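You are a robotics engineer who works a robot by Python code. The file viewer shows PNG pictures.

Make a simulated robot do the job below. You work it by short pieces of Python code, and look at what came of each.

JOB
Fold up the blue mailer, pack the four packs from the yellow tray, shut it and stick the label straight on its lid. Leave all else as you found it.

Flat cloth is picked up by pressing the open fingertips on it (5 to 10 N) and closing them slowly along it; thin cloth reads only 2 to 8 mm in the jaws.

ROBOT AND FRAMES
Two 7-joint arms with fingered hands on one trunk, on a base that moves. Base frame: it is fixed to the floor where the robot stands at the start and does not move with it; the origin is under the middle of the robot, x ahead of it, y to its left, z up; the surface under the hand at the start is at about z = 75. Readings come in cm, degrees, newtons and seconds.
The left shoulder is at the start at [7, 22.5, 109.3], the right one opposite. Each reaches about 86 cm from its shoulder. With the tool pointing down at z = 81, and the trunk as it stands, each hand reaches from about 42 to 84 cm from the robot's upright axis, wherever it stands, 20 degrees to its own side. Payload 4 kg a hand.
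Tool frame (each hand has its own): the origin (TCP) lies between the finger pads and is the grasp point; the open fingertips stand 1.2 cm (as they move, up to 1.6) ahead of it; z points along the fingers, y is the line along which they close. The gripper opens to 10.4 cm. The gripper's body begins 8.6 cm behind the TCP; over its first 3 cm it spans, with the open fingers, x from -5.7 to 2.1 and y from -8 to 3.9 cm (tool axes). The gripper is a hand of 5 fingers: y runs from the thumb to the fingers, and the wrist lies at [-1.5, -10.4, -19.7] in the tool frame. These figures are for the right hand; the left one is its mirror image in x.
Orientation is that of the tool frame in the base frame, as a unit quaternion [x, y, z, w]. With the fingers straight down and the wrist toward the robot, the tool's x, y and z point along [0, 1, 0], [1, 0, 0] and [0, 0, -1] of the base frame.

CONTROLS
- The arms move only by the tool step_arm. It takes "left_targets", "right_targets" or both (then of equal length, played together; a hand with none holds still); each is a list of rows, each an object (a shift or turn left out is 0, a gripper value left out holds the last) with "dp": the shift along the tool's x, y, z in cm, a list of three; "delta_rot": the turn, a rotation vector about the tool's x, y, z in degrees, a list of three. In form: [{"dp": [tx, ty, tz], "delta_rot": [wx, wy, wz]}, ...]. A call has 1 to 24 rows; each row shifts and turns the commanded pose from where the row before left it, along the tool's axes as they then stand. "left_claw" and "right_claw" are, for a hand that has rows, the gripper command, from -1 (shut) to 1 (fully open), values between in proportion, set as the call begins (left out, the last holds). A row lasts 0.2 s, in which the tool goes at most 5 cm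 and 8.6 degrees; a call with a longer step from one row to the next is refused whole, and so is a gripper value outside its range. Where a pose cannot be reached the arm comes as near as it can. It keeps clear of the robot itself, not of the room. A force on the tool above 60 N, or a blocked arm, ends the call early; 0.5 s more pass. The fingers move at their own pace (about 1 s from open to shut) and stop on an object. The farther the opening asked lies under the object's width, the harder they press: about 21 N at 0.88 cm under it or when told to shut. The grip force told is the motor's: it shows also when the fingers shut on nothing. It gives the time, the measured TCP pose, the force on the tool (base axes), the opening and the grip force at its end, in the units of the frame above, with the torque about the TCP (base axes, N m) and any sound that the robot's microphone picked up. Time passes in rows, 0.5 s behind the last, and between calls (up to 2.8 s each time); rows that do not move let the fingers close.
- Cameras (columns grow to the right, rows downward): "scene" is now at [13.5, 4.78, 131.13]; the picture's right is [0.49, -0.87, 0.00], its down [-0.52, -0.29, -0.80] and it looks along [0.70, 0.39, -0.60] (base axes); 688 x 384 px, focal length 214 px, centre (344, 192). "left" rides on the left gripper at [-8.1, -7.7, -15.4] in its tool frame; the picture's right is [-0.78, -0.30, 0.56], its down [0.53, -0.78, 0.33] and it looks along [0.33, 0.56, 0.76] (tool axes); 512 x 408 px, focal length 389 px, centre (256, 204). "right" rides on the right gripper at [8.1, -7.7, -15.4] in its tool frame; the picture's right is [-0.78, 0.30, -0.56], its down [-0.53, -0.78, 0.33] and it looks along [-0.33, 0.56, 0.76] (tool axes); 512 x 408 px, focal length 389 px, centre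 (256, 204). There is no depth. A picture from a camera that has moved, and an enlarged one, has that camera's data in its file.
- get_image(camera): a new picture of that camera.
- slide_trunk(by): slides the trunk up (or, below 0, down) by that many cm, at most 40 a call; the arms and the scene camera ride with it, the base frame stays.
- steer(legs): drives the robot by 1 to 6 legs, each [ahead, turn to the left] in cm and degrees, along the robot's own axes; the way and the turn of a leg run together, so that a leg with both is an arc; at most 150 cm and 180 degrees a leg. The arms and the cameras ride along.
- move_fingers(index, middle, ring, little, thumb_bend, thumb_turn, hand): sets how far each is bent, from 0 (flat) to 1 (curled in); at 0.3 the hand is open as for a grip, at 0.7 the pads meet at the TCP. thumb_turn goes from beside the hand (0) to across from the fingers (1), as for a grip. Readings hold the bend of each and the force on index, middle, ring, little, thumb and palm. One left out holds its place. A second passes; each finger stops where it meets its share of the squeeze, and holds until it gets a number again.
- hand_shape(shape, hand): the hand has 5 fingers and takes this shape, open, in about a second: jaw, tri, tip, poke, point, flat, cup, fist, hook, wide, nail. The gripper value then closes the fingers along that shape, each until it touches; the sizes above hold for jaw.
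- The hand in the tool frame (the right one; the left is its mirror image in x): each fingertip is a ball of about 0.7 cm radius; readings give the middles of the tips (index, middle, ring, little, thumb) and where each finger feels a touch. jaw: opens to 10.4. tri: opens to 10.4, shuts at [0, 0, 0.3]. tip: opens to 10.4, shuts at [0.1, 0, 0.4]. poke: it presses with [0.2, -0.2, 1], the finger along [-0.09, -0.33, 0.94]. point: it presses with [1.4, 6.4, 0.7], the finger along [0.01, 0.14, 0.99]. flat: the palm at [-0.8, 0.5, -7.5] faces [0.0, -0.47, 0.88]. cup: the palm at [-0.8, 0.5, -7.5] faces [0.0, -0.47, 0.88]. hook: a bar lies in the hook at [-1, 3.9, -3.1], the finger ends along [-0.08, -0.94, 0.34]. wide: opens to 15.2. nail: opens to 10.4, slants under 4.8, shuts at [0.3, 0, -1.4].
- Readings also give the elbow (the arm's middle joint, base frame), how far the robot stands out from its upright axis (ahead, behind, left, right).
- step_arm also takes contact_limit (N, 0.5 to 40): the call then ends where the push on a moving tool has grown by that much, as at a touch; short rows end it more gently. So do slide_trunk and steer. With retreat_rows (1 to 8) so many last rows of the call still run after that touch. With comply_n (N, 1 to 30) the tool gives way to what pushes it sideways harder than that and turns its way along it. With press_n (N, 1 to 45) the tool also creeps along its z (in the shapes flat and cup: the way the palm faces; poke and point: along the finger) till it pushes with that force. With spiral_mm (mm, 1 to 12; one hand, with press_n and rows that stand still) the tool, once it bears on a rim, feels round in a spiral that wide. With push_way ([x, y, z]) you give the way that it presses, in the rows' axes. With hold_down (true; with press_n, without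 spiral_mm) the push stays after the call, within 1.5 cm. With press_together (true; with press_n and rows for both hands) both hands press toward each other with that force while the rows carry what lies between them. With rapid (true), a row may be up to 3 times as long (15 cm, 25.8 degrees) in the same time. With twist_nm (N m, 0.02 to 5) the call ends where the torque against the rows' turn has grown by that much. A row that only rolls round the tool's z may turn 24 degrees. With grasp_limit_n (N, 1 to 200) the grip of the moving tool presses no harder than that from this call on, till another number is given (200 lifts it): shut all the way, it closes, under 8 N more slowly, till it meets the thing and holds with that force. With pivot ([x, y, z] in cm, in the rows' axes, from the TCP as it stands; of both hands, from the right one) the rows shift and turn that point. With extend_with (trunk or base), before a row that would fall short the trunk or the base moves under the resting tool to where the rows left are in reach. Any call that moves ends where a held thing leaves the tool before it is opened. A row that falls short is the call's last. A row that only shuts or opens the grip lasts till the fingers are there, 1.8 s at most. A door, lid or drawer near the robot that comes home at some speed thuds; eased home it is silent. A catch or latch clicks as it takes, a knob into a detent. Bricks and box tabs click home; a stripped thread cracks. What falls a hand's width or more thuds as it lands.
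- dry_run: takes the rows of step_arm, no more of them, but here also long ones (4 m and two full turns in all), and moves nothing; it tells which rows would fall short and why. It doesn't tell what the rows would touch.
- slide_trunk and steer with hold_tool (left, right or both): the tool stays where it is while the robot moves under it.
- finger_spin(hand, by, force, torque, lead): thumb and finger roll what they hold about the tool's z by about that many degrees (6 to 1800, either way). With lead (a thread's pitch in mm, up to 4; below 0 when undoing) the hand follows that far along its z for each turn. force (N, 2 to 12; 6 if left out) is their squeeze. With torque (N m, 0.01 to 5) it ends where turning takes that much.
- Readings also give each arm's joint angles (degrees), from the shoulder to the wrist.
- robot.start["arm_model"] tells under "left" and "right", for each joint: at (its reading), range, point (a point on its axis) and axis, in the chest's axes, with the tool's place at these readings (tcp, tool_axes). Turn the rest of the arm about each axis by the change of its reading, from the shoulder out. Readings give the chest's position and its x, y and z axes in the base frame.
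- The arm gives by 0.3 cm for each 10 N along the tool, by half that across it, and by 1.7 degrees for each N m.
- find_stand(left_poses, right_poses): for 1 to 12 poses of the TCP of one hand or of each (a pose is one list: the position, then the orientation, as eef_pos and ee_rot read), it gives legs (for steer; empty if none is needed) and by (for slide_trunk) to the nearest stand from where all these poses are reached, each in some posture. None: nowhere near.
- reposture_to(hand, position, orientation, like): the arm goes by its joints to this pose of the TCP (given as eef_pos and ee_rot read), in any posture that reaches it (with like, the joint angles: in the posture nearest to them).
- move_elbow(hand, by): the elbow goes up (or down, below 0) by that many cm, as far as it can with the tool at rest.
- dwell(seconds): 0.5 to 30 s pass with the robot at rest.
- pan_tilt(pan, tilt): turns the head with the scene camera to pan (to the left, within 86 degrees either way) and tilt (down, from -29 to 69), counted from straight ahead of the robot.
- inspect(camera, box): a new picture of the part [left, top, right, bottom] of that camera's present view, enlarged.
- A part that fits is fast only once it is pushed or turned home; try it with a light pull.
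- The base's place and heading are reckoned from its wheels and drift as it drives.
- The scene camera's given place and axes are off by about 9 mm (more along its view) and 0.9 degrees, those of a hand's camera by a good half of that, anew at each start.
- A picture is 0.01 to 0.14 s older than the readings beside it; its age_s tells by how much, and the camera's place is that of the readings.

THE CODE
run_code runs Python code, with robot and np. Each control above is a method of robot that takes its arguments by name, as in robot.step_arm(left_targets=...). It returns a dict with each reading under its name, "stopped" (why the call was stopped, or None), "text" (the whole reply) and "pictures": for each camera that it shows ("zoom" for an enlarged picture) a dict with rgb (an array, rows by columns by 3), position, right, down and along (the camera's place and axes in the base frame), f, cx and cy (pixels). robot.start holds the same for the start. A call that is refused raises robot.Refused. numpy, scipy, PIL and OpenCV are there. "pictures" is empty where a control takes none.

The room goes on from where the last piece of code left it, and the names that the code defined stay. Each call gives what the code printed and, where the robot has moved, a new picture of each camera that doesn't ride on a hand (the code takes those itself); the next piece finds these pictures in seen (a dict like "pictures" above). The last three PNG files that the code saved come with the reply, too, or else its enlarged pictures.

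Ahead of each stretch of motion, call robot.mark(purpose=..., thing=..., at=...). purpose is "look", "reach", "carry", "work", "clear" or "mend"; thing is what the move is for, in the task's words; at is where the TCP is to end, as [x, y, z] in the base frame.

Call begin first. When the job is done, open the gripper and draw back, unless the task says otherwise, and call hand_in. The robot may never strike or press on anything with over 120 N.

Request:
begin()

```text
The code runs in /workdir/runs/start0.
clock: 0.0
left_eef_pos: [43.52, 24.04, 87.04]
left_ee_rot: [0.706, 0.708, 0.0, 0.0]
left_ft_force: [0.3, 0.2, -0.1]
left_moment: [-0.01, 0.03, 0.01]
left_gripper_width: 10.36
left_finger_force: 0.1
left_shape: jaw
left_bend: [0.3, 0.3, 0.3, 0.3, 0.3, 0.97]
left_finger forces: [0.0, 0.0, 0.0, 0.0, 0.0, 0.0]
left_fingertips: [[-0.52, 5.75, 0.27], [1.15, 5.96, 0.44], [2.83, 6.02, 0.03], [4.27, 5.69, -1.91], [-0.03, -5.89, 0.18]]
left_joint angles: [18.7, 25.0, -4.1, 138.8, 24.6, -114.9, 23.4]
left_elbow: [18.15, 36.17, 81.59]
right_eef_pos: [54.54, -11.82, 89.6]
right_ee_rot: [0.707, 0.707, 0.0, 0.0]
right_ft_force: [-0.6, 0.3, -0.2]
right_moment: [0.02, 0.02, -0.01]
right_gripper_width: 10.37
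right_finger_force: 0.1
right_shape: jaw
right_bend: [0.3, 0.3, 0.3, 0.3, 0.3, 0.97]
right_finger forces: [0.0, 0.0, 0.0, 0.0, 0.0, 0.1]
right_fingertips: [[0.66, 5.85, 0.33], [-1.03, 5.86, 0.39], [-2.91, 5.97, 0.03], [-4.36, 5.73, -1.92], [-0.02, -5.83, 0.18]]
right_joint angles: [36.6, -1.4, -16.1, 114.1, -1.7, -114.0, 15.4]
right_elbow: [28.06, -21.1, 84.4]
trunk travel left (down, up): [-58.8, 35.2]
robot x, y, heading: [0.09, -0.16, -0.1]
stands out: [62.2, 27.0, 43.2, 30.8]
chest position: [-0.0, 0.02, 109.28]
chest axes: [[1.0, 0.0, -0.0001], [0.0, 1.0, -0.0001], [0.0001, 0.0001, 1.0]]
head pan, tilt: [29.3, 36.9]
at 0 s; pictures: scene
```

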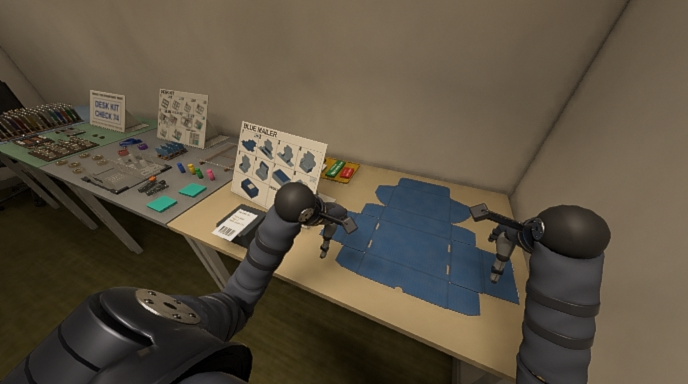

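```python
import numpy as np
from PIL import Image
print(robot.start.keys())
print(robot.start['arm_model'])
def save(p,name,scale=1):
    im=Image.fromarray(np.array(p['rgb']).astype(np.uint8))
    if scale!=1: im=im.resize((int(im.width*scale),int(im.height*scale)),Image.LANCZOS)
    im.save(name)
r=robot.inspect(camera='scene',box=[225,115,335,215])
print(r['text']); p=r['pictures']['zoom']; print({k:v for k,v in p.items() if k!='rgb'}, np.array(p['rgb']).shape)
save(p,'a.png')
r=robot.inspect(camera='scene',box=[320,160,540,330]);save(r['pictures']['zoom'],'b.png')
r=robot.inspect(camera='scene',box=[200,150,370,260]);save(r['pictures']['zoom'],'c.png')
```

```text
dict_keys(['stopped', 'text', 'clock', 'left_eef_pos', 'left_ee_rot', 'left_ft_force', 'left_moment', 'left_gripper_width', 'left_finger_force', 'left_shape', 'left_bend', 'left_finger forces', 'left_fingertips', 'left_joint angles', 'left_elbow', 'right_eef_pos', 'right_ee_rot', 'right_ft_force', 'right_moment', 'right_gripper_width', 'right_finger_force', 'right_shape', 'right_bend', 'right_finger forces', 'right_fingertips', 'right_joint angles', 'right_elbow', 'trunk travel left (down, up)', 'robot x, y, heading', 'stands out', 'chest position', 'chest axes', 'head pan, tilt', 'pictures', 'arm_model'])
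{'left': {'at': [18.67, 25.01, -4.09, 138.77, 24.63, -114.92, 23.42], 'range': [[-66.0, 170.0], [-23.0, 147.0], [-147.0, 147.0], [2.0, 144.0], [-164.0, 164.0], [-115.0, 115.0], [-172.0, 172.0]], 'point': [[6.98, 15.49, 0.01], [6.98, 22.49, 0.01], [9.86, 26.68, -8.49], [18.47, 36.32, -27.74], [24.36, 33.2, -20.13], [33.02, 25.6, -2.47], [36.34, 25.6, -6.87]], 'axis': [[0.0, -1.0, -0.0001], [0.9473, 0.0, 0.3203], [-0.2902, -0.4228, 0.8585], [0.0676, -0.9039, -0.4224], [-0.4108, 0.3606, -0.8374], [-0.3175, -0.9176, -0.2394], [-0.6019, -0.0001, 0.7985]], 'slides': [False, False, False, False, False, False, False], 'tcp': [43.47, 24.1, -22.2], 'tool_axes': [[0.0, 1.0, 0.0001], [1.0, 0.0, 0.0002], [0.0002, 0.0001, -1.0]]}, 'right': {'at': [36.55, -1.44, -16.1, 114.05, -1.66, -114.02, 15.41], 'range': [[-66.0, 170.0], [-23.0, 147.0], [-147.0, 147.0], [2.0, 144.0], [-164.0, 164.0], [-115.0, 115.0], [-172.0, 172.0]], 'point': [[6.98, -15.51, 0.01], [6.98, -22.51, 0.01], [12.88, -22.26, -7.94], [28.17, -21.12, -25.34], [34.43, -18.44, -17.85], [44.09, -13.32, 0.18], [47.4, -13.32, -4.22]], 'axis': [[0.0, -1.0, -0.0001], [-0.8032, 0.0001, -0.5957], [0.5955, 0.0253, -0.803], [0.2371, -0.9605, 0.1456], [0.4582, 0.2427, 0.8551], [0.2122, -0.964, 0.1599], [0.6019, 0.0, -0.7986]], 'slides': [False, False, False, False, False, False, False], 'tcp': [54.53, -11.82, -19.55], 'tool_axes': [[0.0, 1.0, 0.0], [1.0, 0.0, 0.0001], [0.0001, 0.0, -1.0]]}}
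3.84 times; it has an f, cx and cy of its own
{'position': array([ 13.5 ,   4.78, 131.13]), 'right': array([ 0.4901, -0.8717,  0.    ]), 'down': array([-0.523, -0.294, -0.8  ]), 'along': array([ 0.6974,  0.3921, -0.5999]), 'f': 821.8, 'cx': 589.8, 'cy': 295.7, 'age_s': 0.065} (384, 688, 3)
at 0 s; pictures: a.png, b.png, c.png
```

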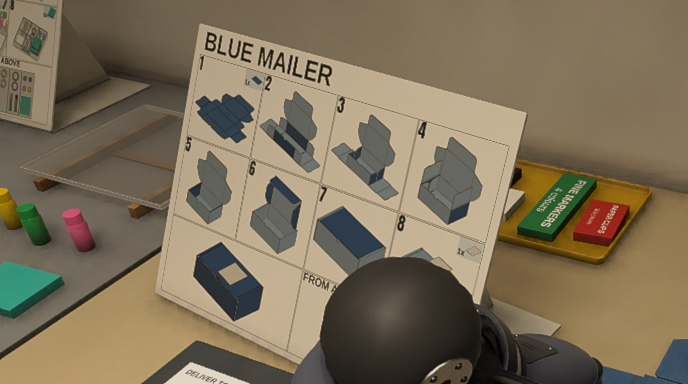

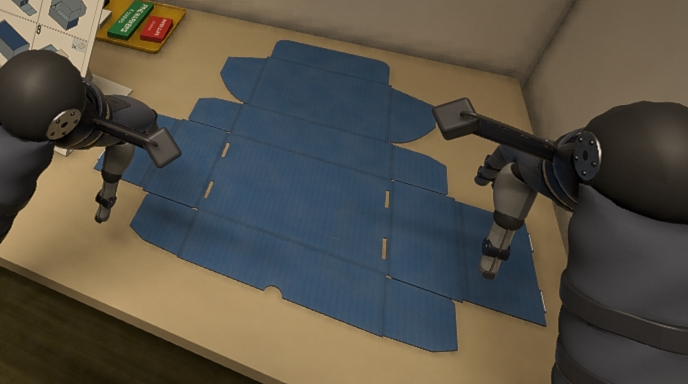

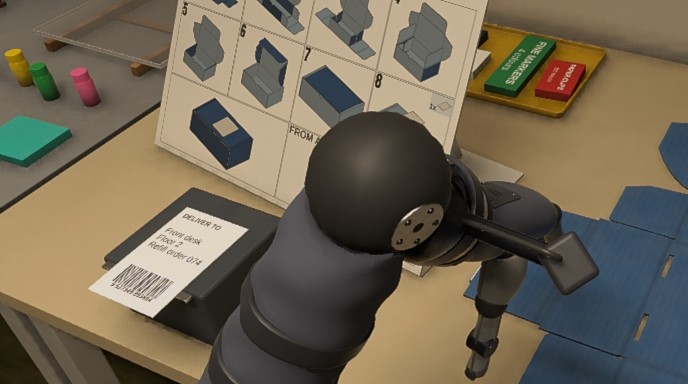

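```python
r=robot.inspect(camera='scene',box=[236,128,300,168]);save(r['pictures']['zoom'],'a.png',1.6)
r=robot.inspect(camera='scene',box=[268,133,332,183]);save(r['pictures']['zoom'],'b.png',1.6)
r=robot.inspect(camera='scene',box=[228,150,310,205]);save(r['pictures']['zoom'],'c.png',1.6)
```

```text
at 0 s; pictures: a.png, b.png, c.png
```

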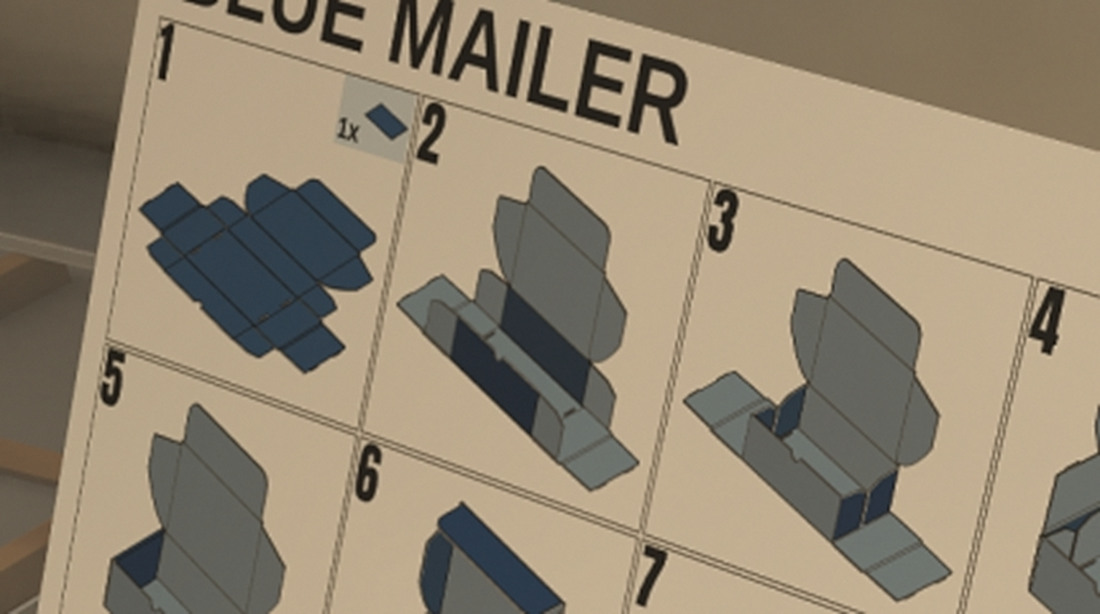

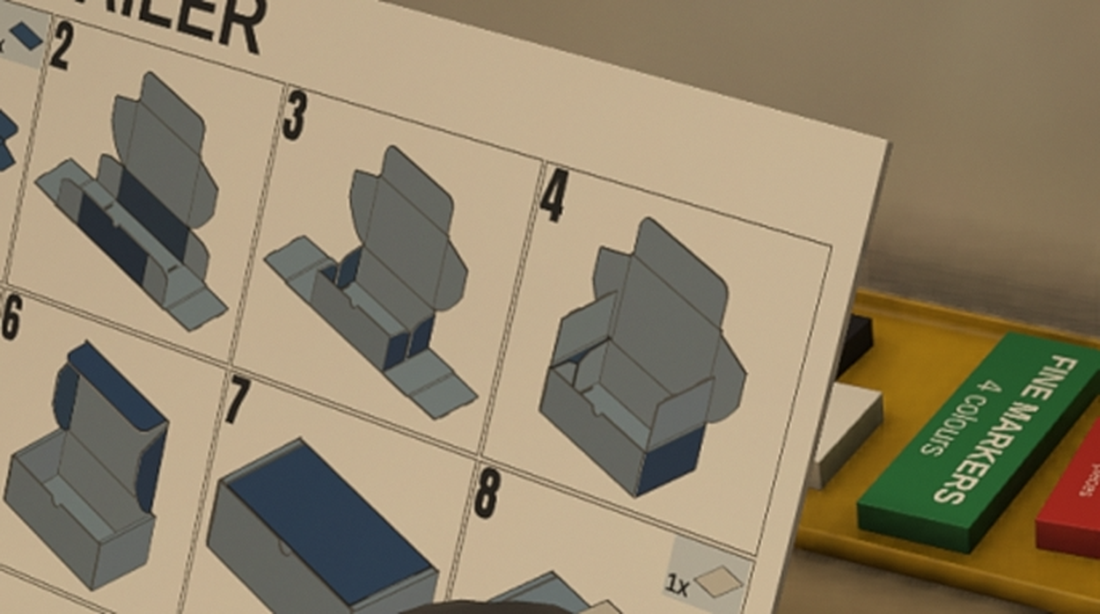

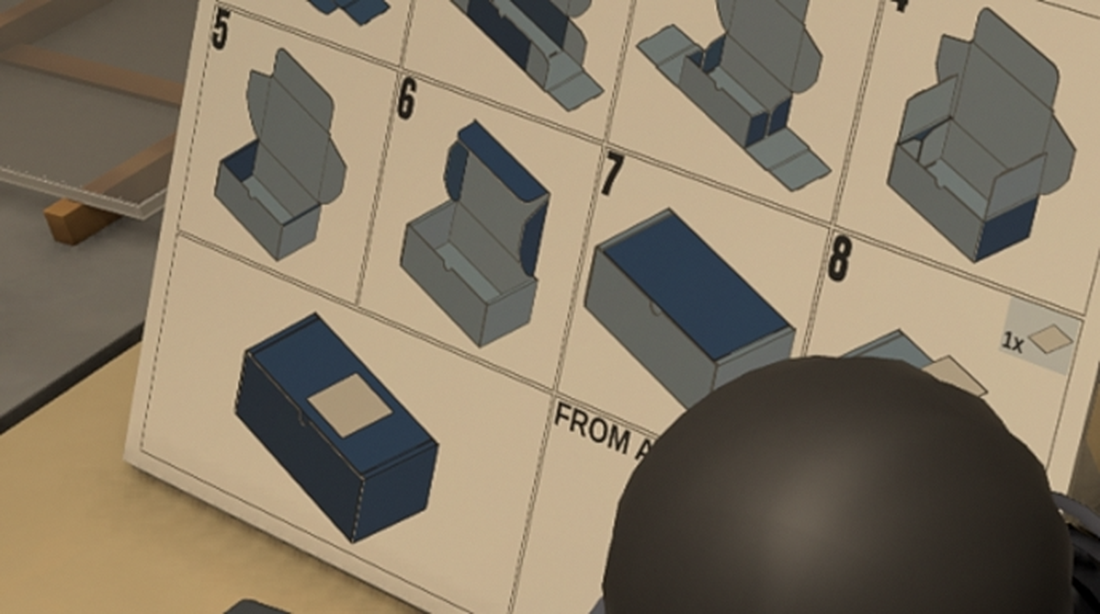

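```python
L0=robot.get_image(camera='left')['pictures']['left'];save(L0,'a.png',2)
R0=robot.get_image(camera='right')['pictures']['right'];save(R0,'b.png',2)
S0=robot.get_image(camera='scene')['pictures']['scene'];save(S0,'c.png',2)
for p in (L0,R0,S0): print({k:v for k,v in p.items() if k!='rgb'})
```

```text
{'position': array([ 35.87,  16.02, 102.54]), 'right': array([-0.2965, -0.7749, -0.5581]), 'down': array([-0.7764,  0.5359, -0.3315]), 'along': array([ 0.556 ,  0.335 , -0.7606]), 'f': 388.7, 'cx': 256.0, 'cy': 204.0, 'age_s': 0.074}
{'position': array([ 46.95,  -3.76, 105.17]), 'right': array([ 0.2966, -0.7761,  0.5564]), 'down': array([-0.7765, -0.5352, -0.3326]), 'along': array([ 0.556 , -0.3334, -0.7614]), 'f': 388.7, 'cx': 256.0, 'cy': 204.0, 'age_s': 0.079}
{'position': array([ 13.5 ,   4.78, 131.13]), 'right': array([ 0.4901, -0.8717,  0.    ]), 'down': array([-0.523, -0.294, -0.8  ]), 'along': array([ 0.6974,  0.3921, -0.5999]), 'f': 214.0, 'cx': 344.0, 'cy': 192.0, 'age_s': 0.065}
at 0 s; pictures: a.png, b.png, c.png
```

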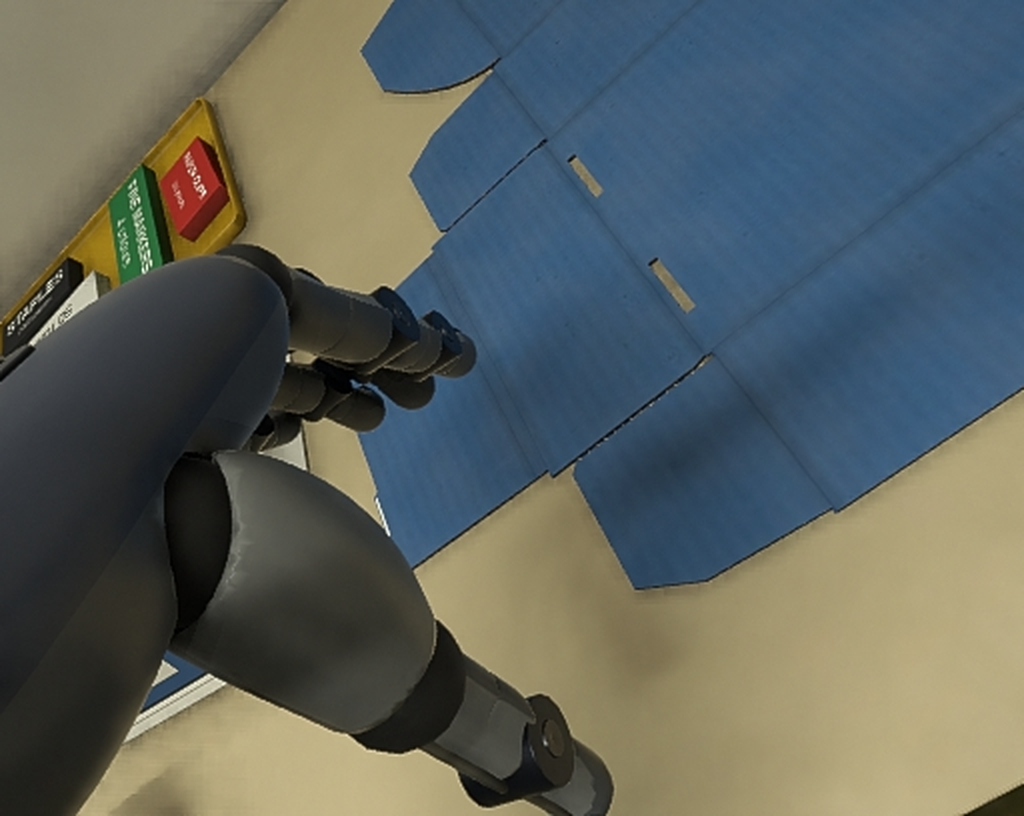

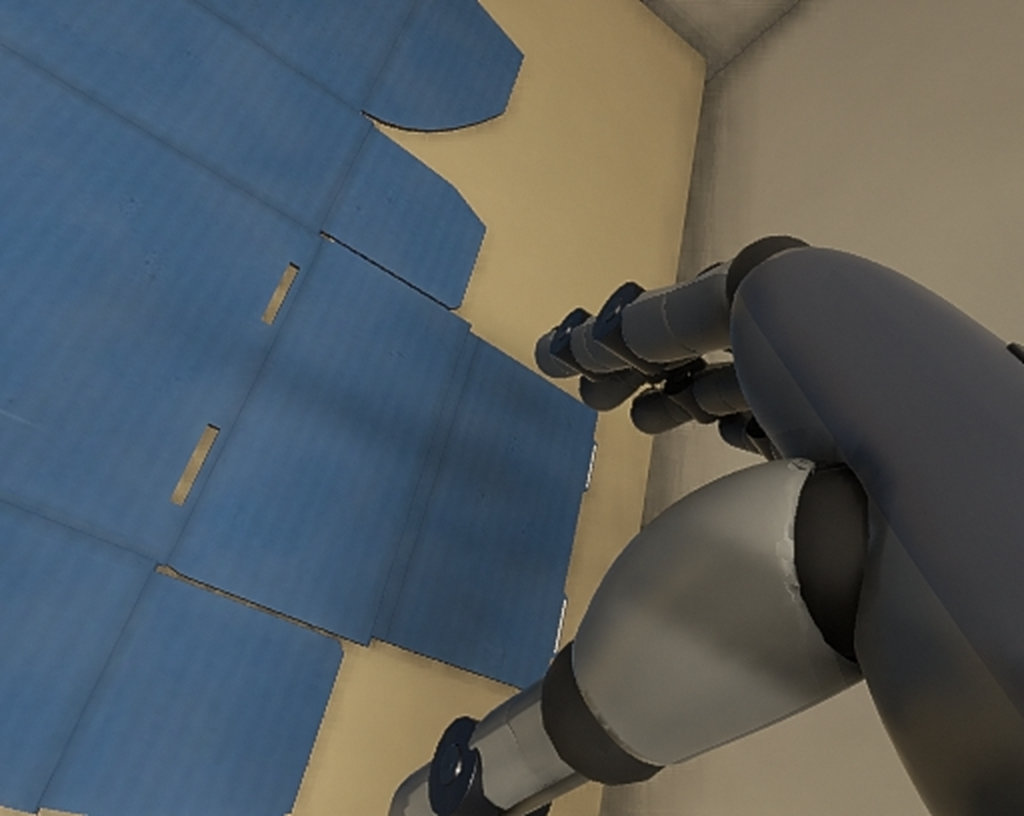

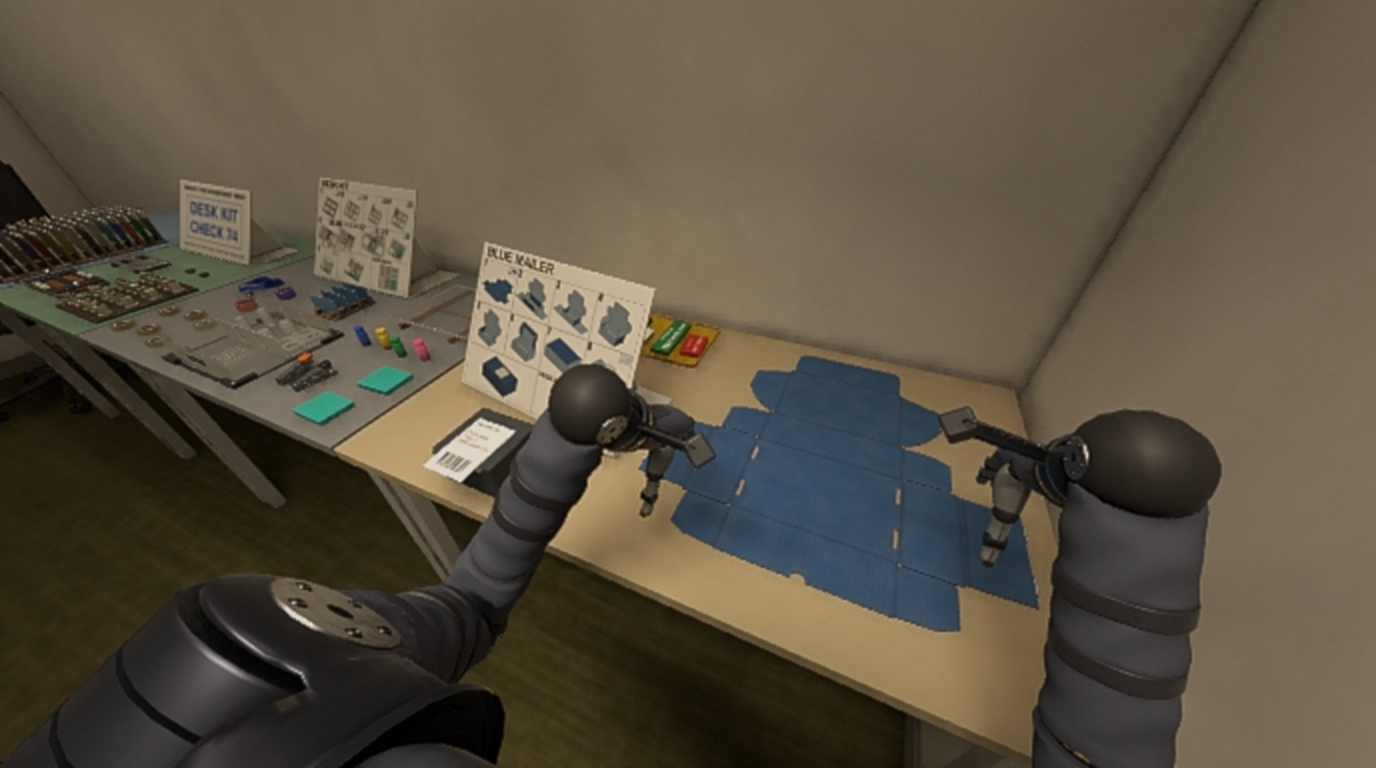

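```python
import cv2
from scipy.spatial.transform import Rotation as Rot, Slerp
def ray(p,u,v):
    d=np.array(p['along'])+np.array(p['right'])*(u-p['cx'])/p['f']+np.array(p['down'])*(v-p['cy'])/p['f']
    return np.array(p['position'],float),d/np.linalg.norm(d)
def onz(p,u,v,z):
    o,d=ray(p,u,v); return o+d*(z-o[2])/d[2]
def proj(p,P):
    P=np.asarray(P,float)-np.array(p['position'])
    w=P@np.array(p['along'])
    return np.stack([p['cx']+p['f']*(P@np.array(p['right']))/w,p['cy']+p['f']*(P@np.array(p['down']))/w],-1)
def tri(obs):
    A=np.zeros((3,3));b=np.zeros(3)
    for p,u,v in obs:
        o,d=ray(p,u,v);M=np.eye(3)-np.outer(d,d);A+=M;b+=M@o
    X=np.linalg.solve(A,b)
    return X,[float(np.linalg.norm(np.cross(X-ray(*ob)[0],ray(*ob)[1]))) for ob in obs]
def top(p,z,x0,x1,y0,y1,s=15,grid=5):
    # image: up=+x, left=+y
    H=int((x1-x0)*s);W=int((y1-y0)*s)
    X,Y=np.meshgrid(x1-(np.arange(H)+.5)/s,y1-(np.arange(W)+.5)/s,indexing='ij')
    uv=proj(p,np.stack([X,Y,np.full_like(X,z)],-1)).astype(np.float32)-0.5
    im=cv2.remap(np.array(p['rgb']).astype(np.uint8),uv[...,0],uv[...,1],cv2.INTER_CUBIC)
    im=np.ascontiguousarray(im)
    if grid:
        ov=im.copy()
        for x in np.arange(np.ceil(x0/grid)*grid,x1,grid):
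            r_=int((x1-x)*s);cv2.line(ov,(0,r_),(W,r_),(255,255,255),1);cv2.putText(im,'%g'%x,(2,r_-2),0,0.45,(255,255,0),1)
        for y in np.arange(np.ceil(y0/grid)*grid,y1,grid):
            c=int((y1-y)*s);cv2.line(ov,(c,0),(c,H),(255,255,255),1);cv2.putText(im,'%g'%y,(c+2,12),0,0.45,(255,255,0),1)
        im=cv2.addWeighted(im,0.75,ov,0.25,0)
    return im
def sv(im,n): Image.fromarray(im).save(n)
Z0=robot.inspect(camera='scene',box=[310,165,530,325])['pictures']['zoom']
sv(top(Z0,75.2,30,100,-32,42),'a.png');sv(top(L0,75.2,30,100,-32,42),'b.png');sv(top(R0,75.2,30,100,-32,42),'c.png')
```

```text
at 0 s; pictures: a.png, b.png, c.png
```

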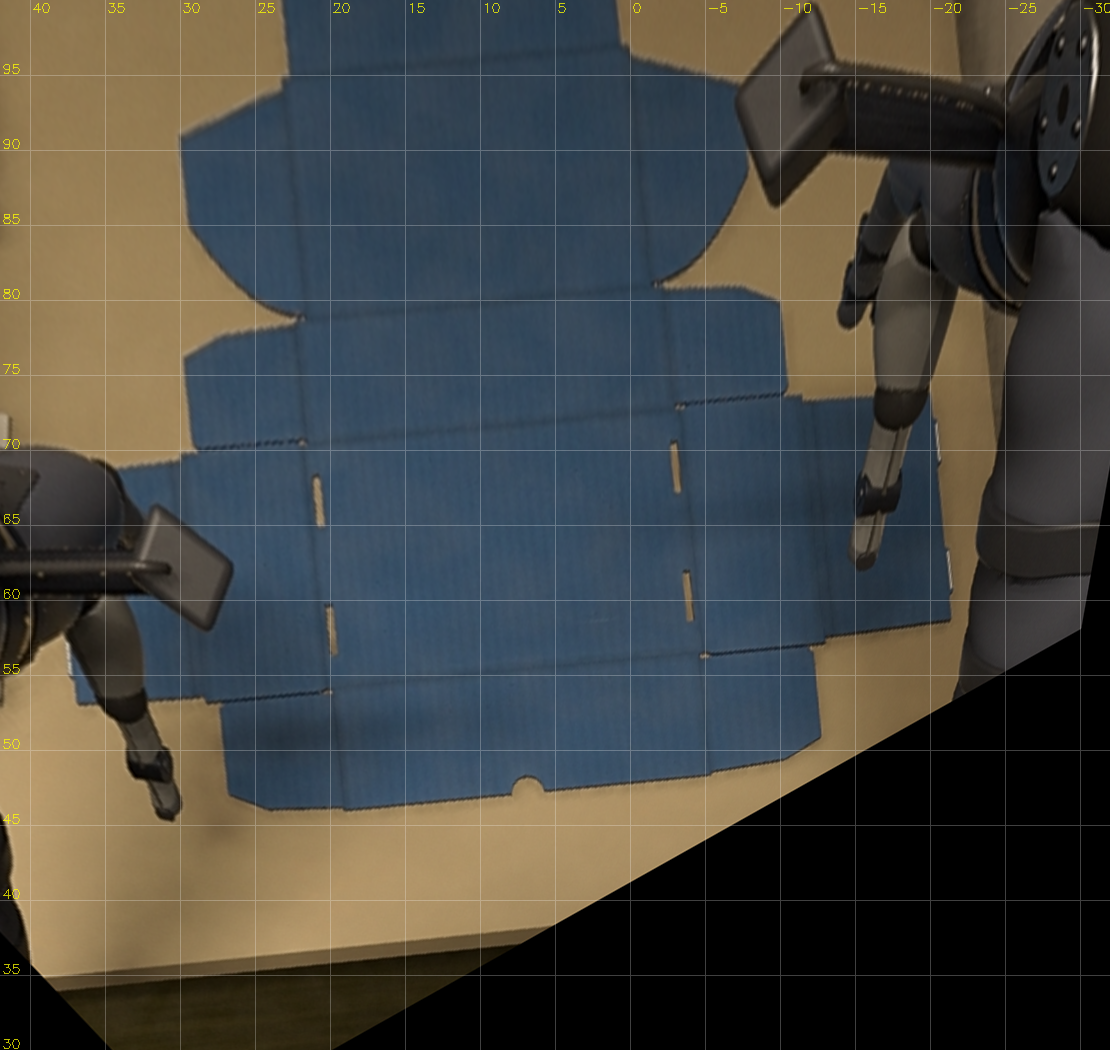

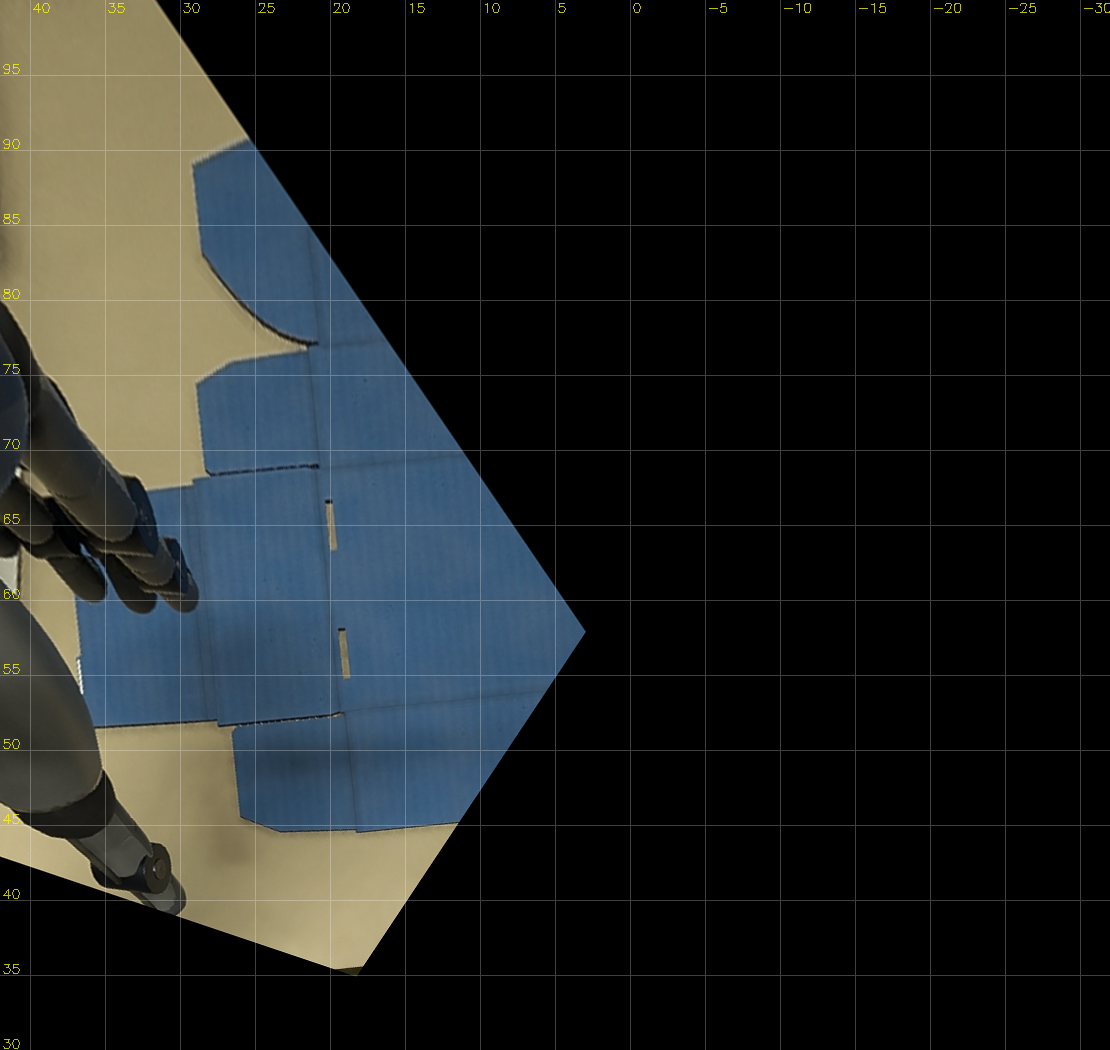

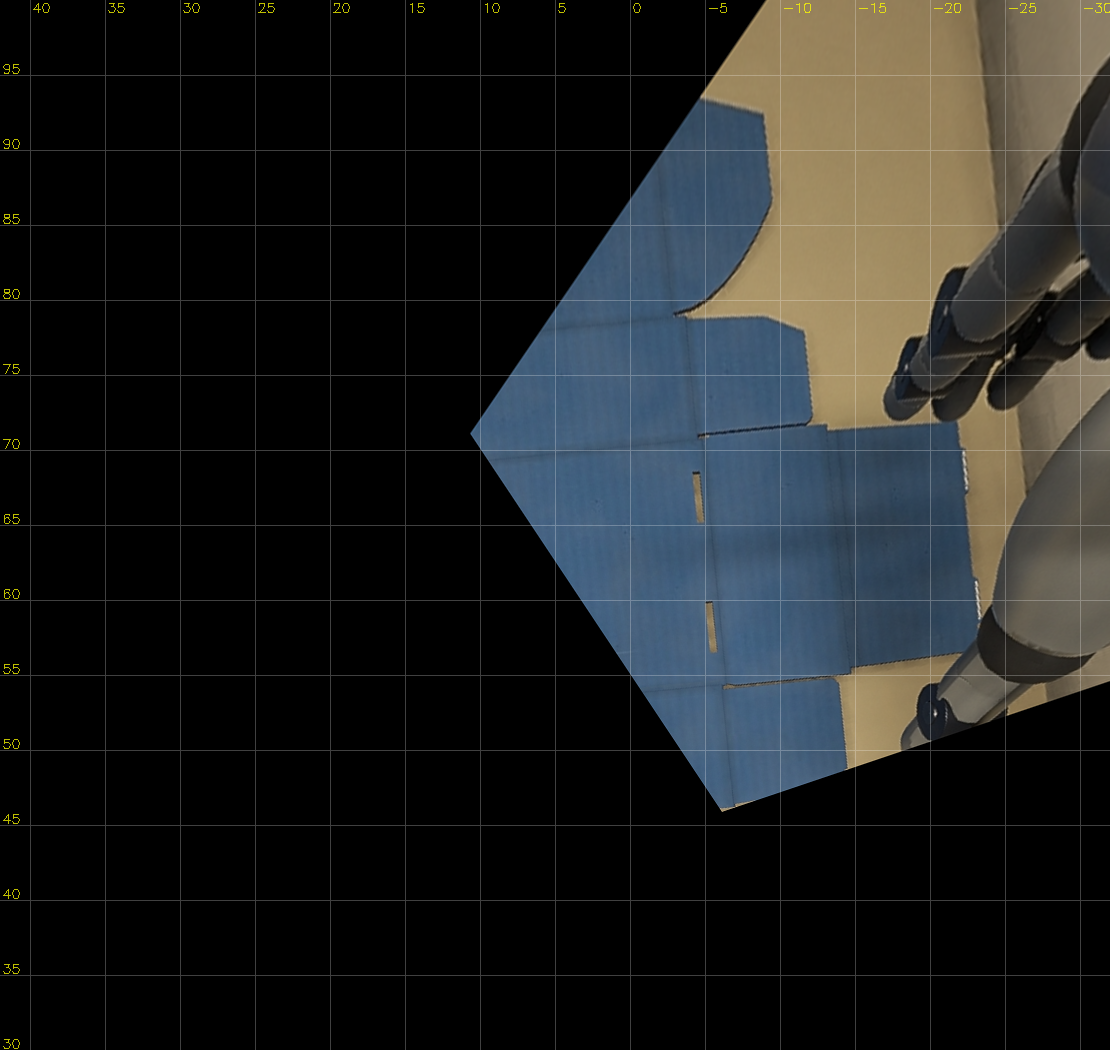

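```python
def zoom(cam,box,name=None,scale=1):
    p=robot.inspect(camera=cam,box=[int(round(b)) for b in box])['pictures']['zoom']
    if name: save(p,name,scale)
    return p
zL1=zoom('left',[260,150,440,300],'a.png',2)
zL2=zoom('left',[160,0,320,130],'b.png',2)
zR1=zoom('right',[160,130,340,360],'c.png',2)
```

```text
at 0 s; pictures: a.png, b.png, c.png
```

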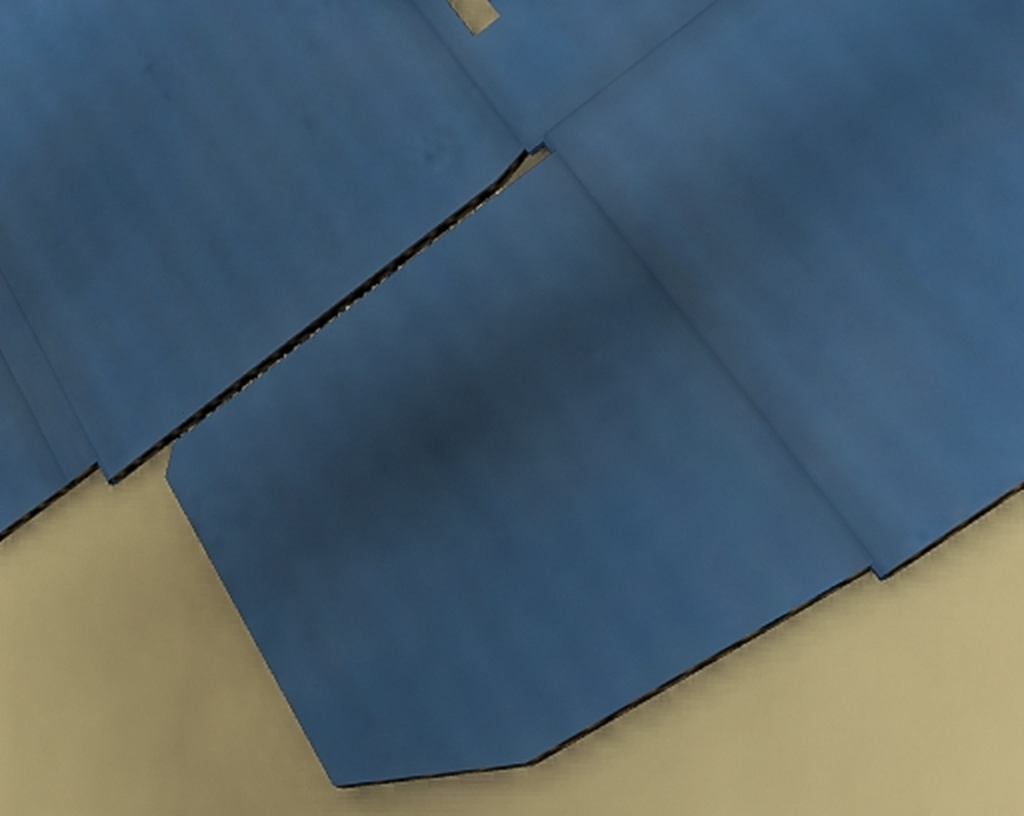

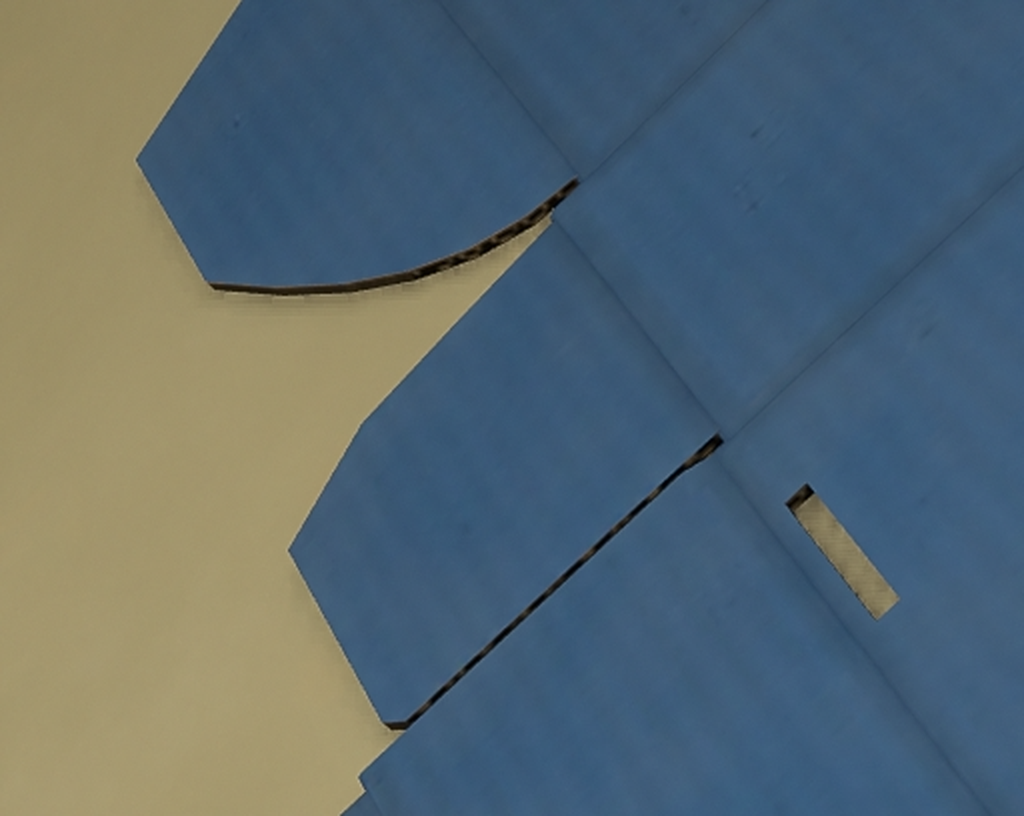

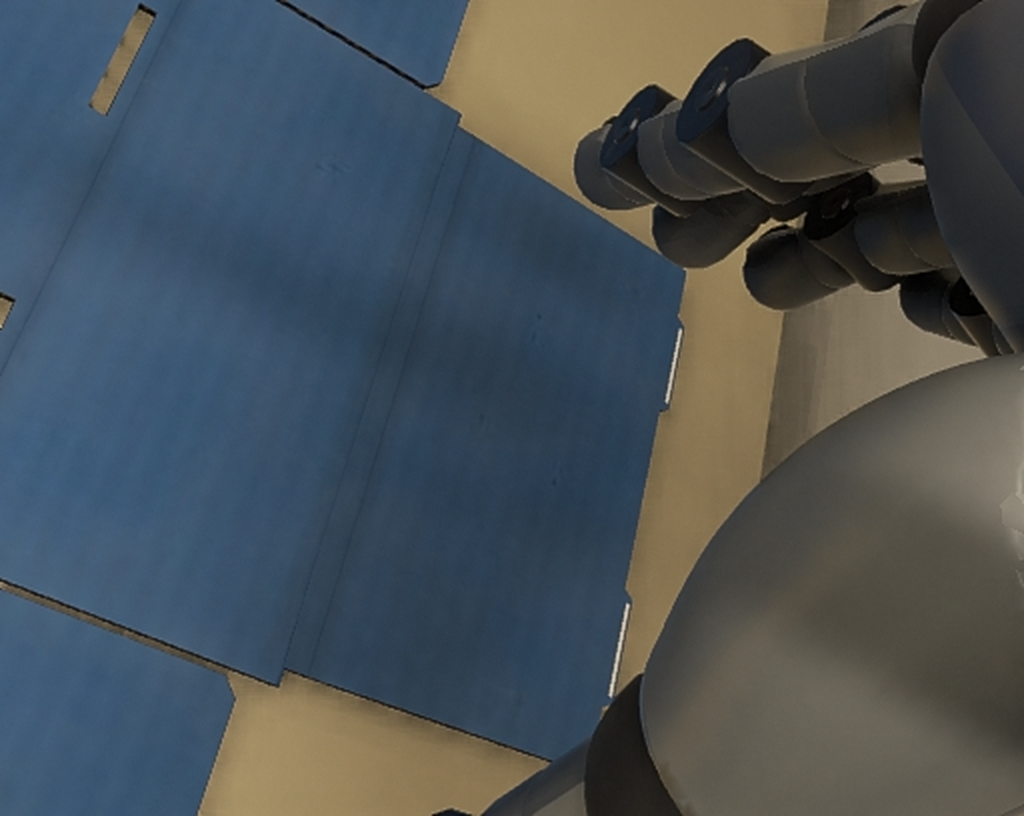

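```python
zS1=zoom('scene',[330,240,450,310],'a.png',2)
zS2=zoom('scene',[420,240,540,325],'b.png',2)
zS3=zoom('scene',[365,165,530,240],'c.png',2)
```

```text
at 0 s; pictures: a.png, b.png, c.png
```

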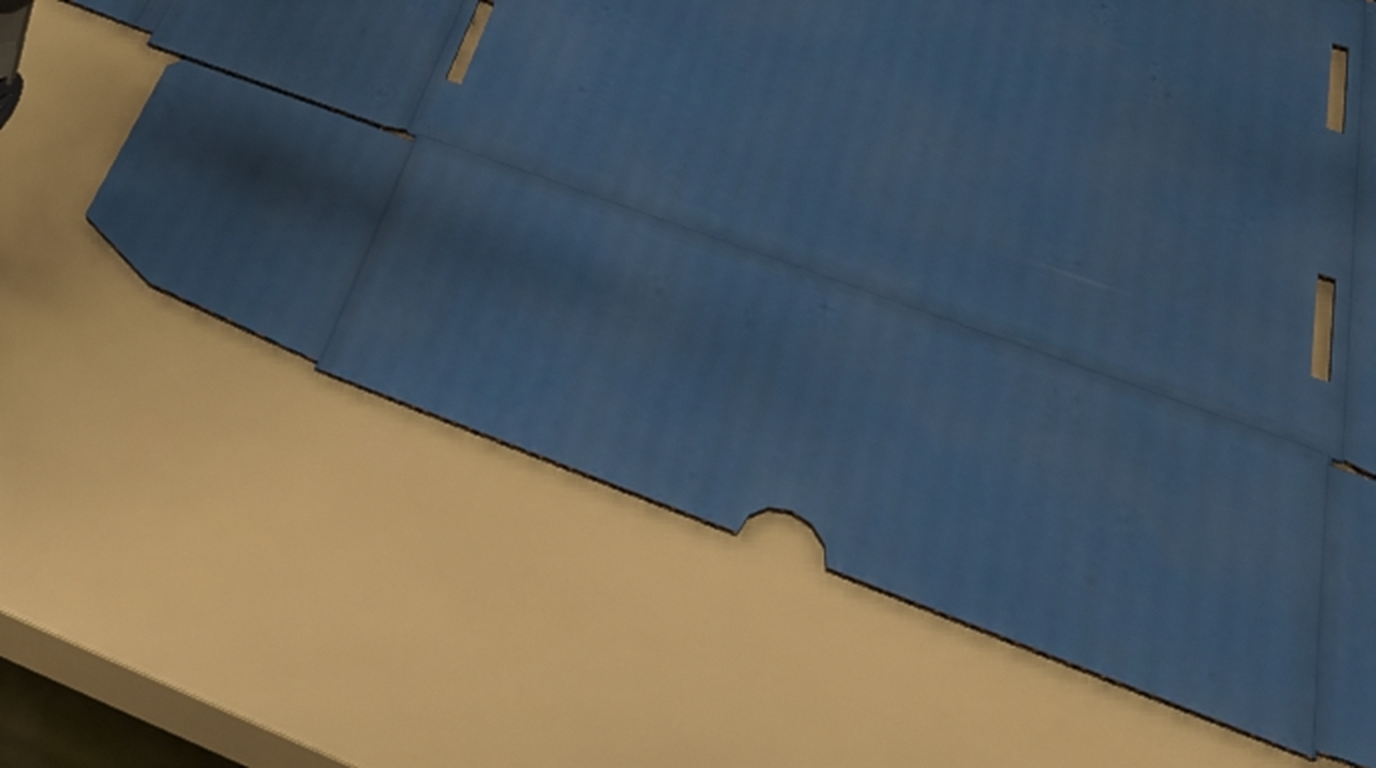

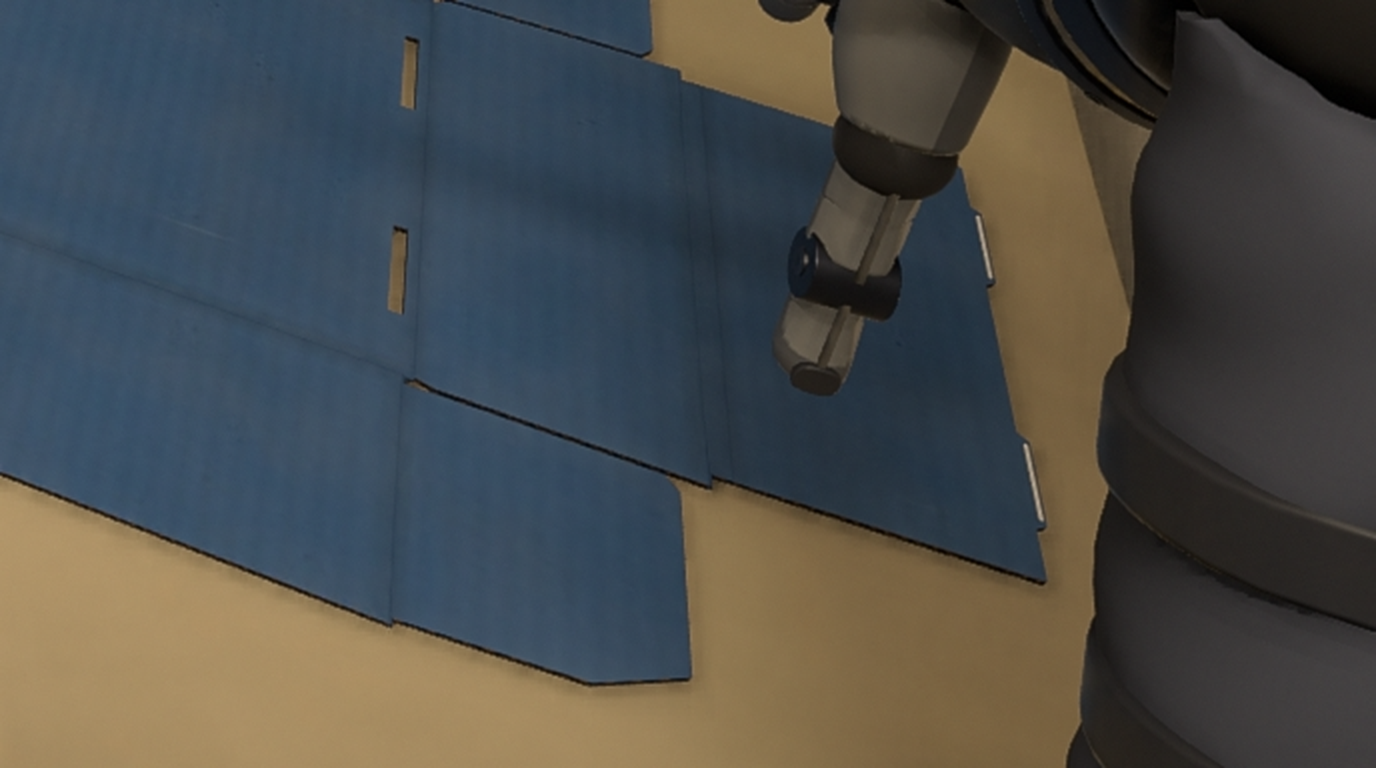

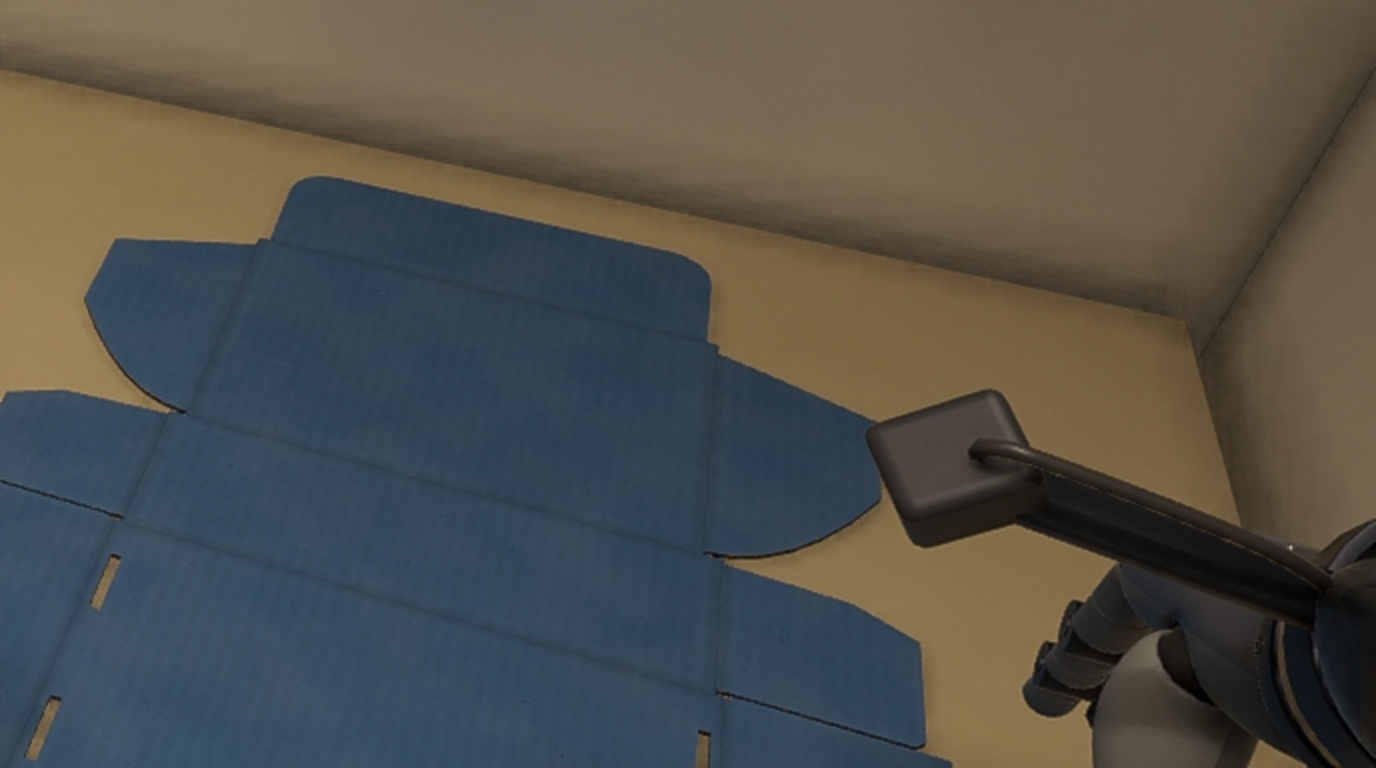

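```python
zR2=zoom('right',[0,230,220,408],'a.png',2)
zR3=zoom('right',[120,0,380,190],'b.png',2)
zL3=zoom('left',[150,60,370,300],'c.png',2)
```

```text
at 0 s; pictures: a.png, b.png, c.png
```

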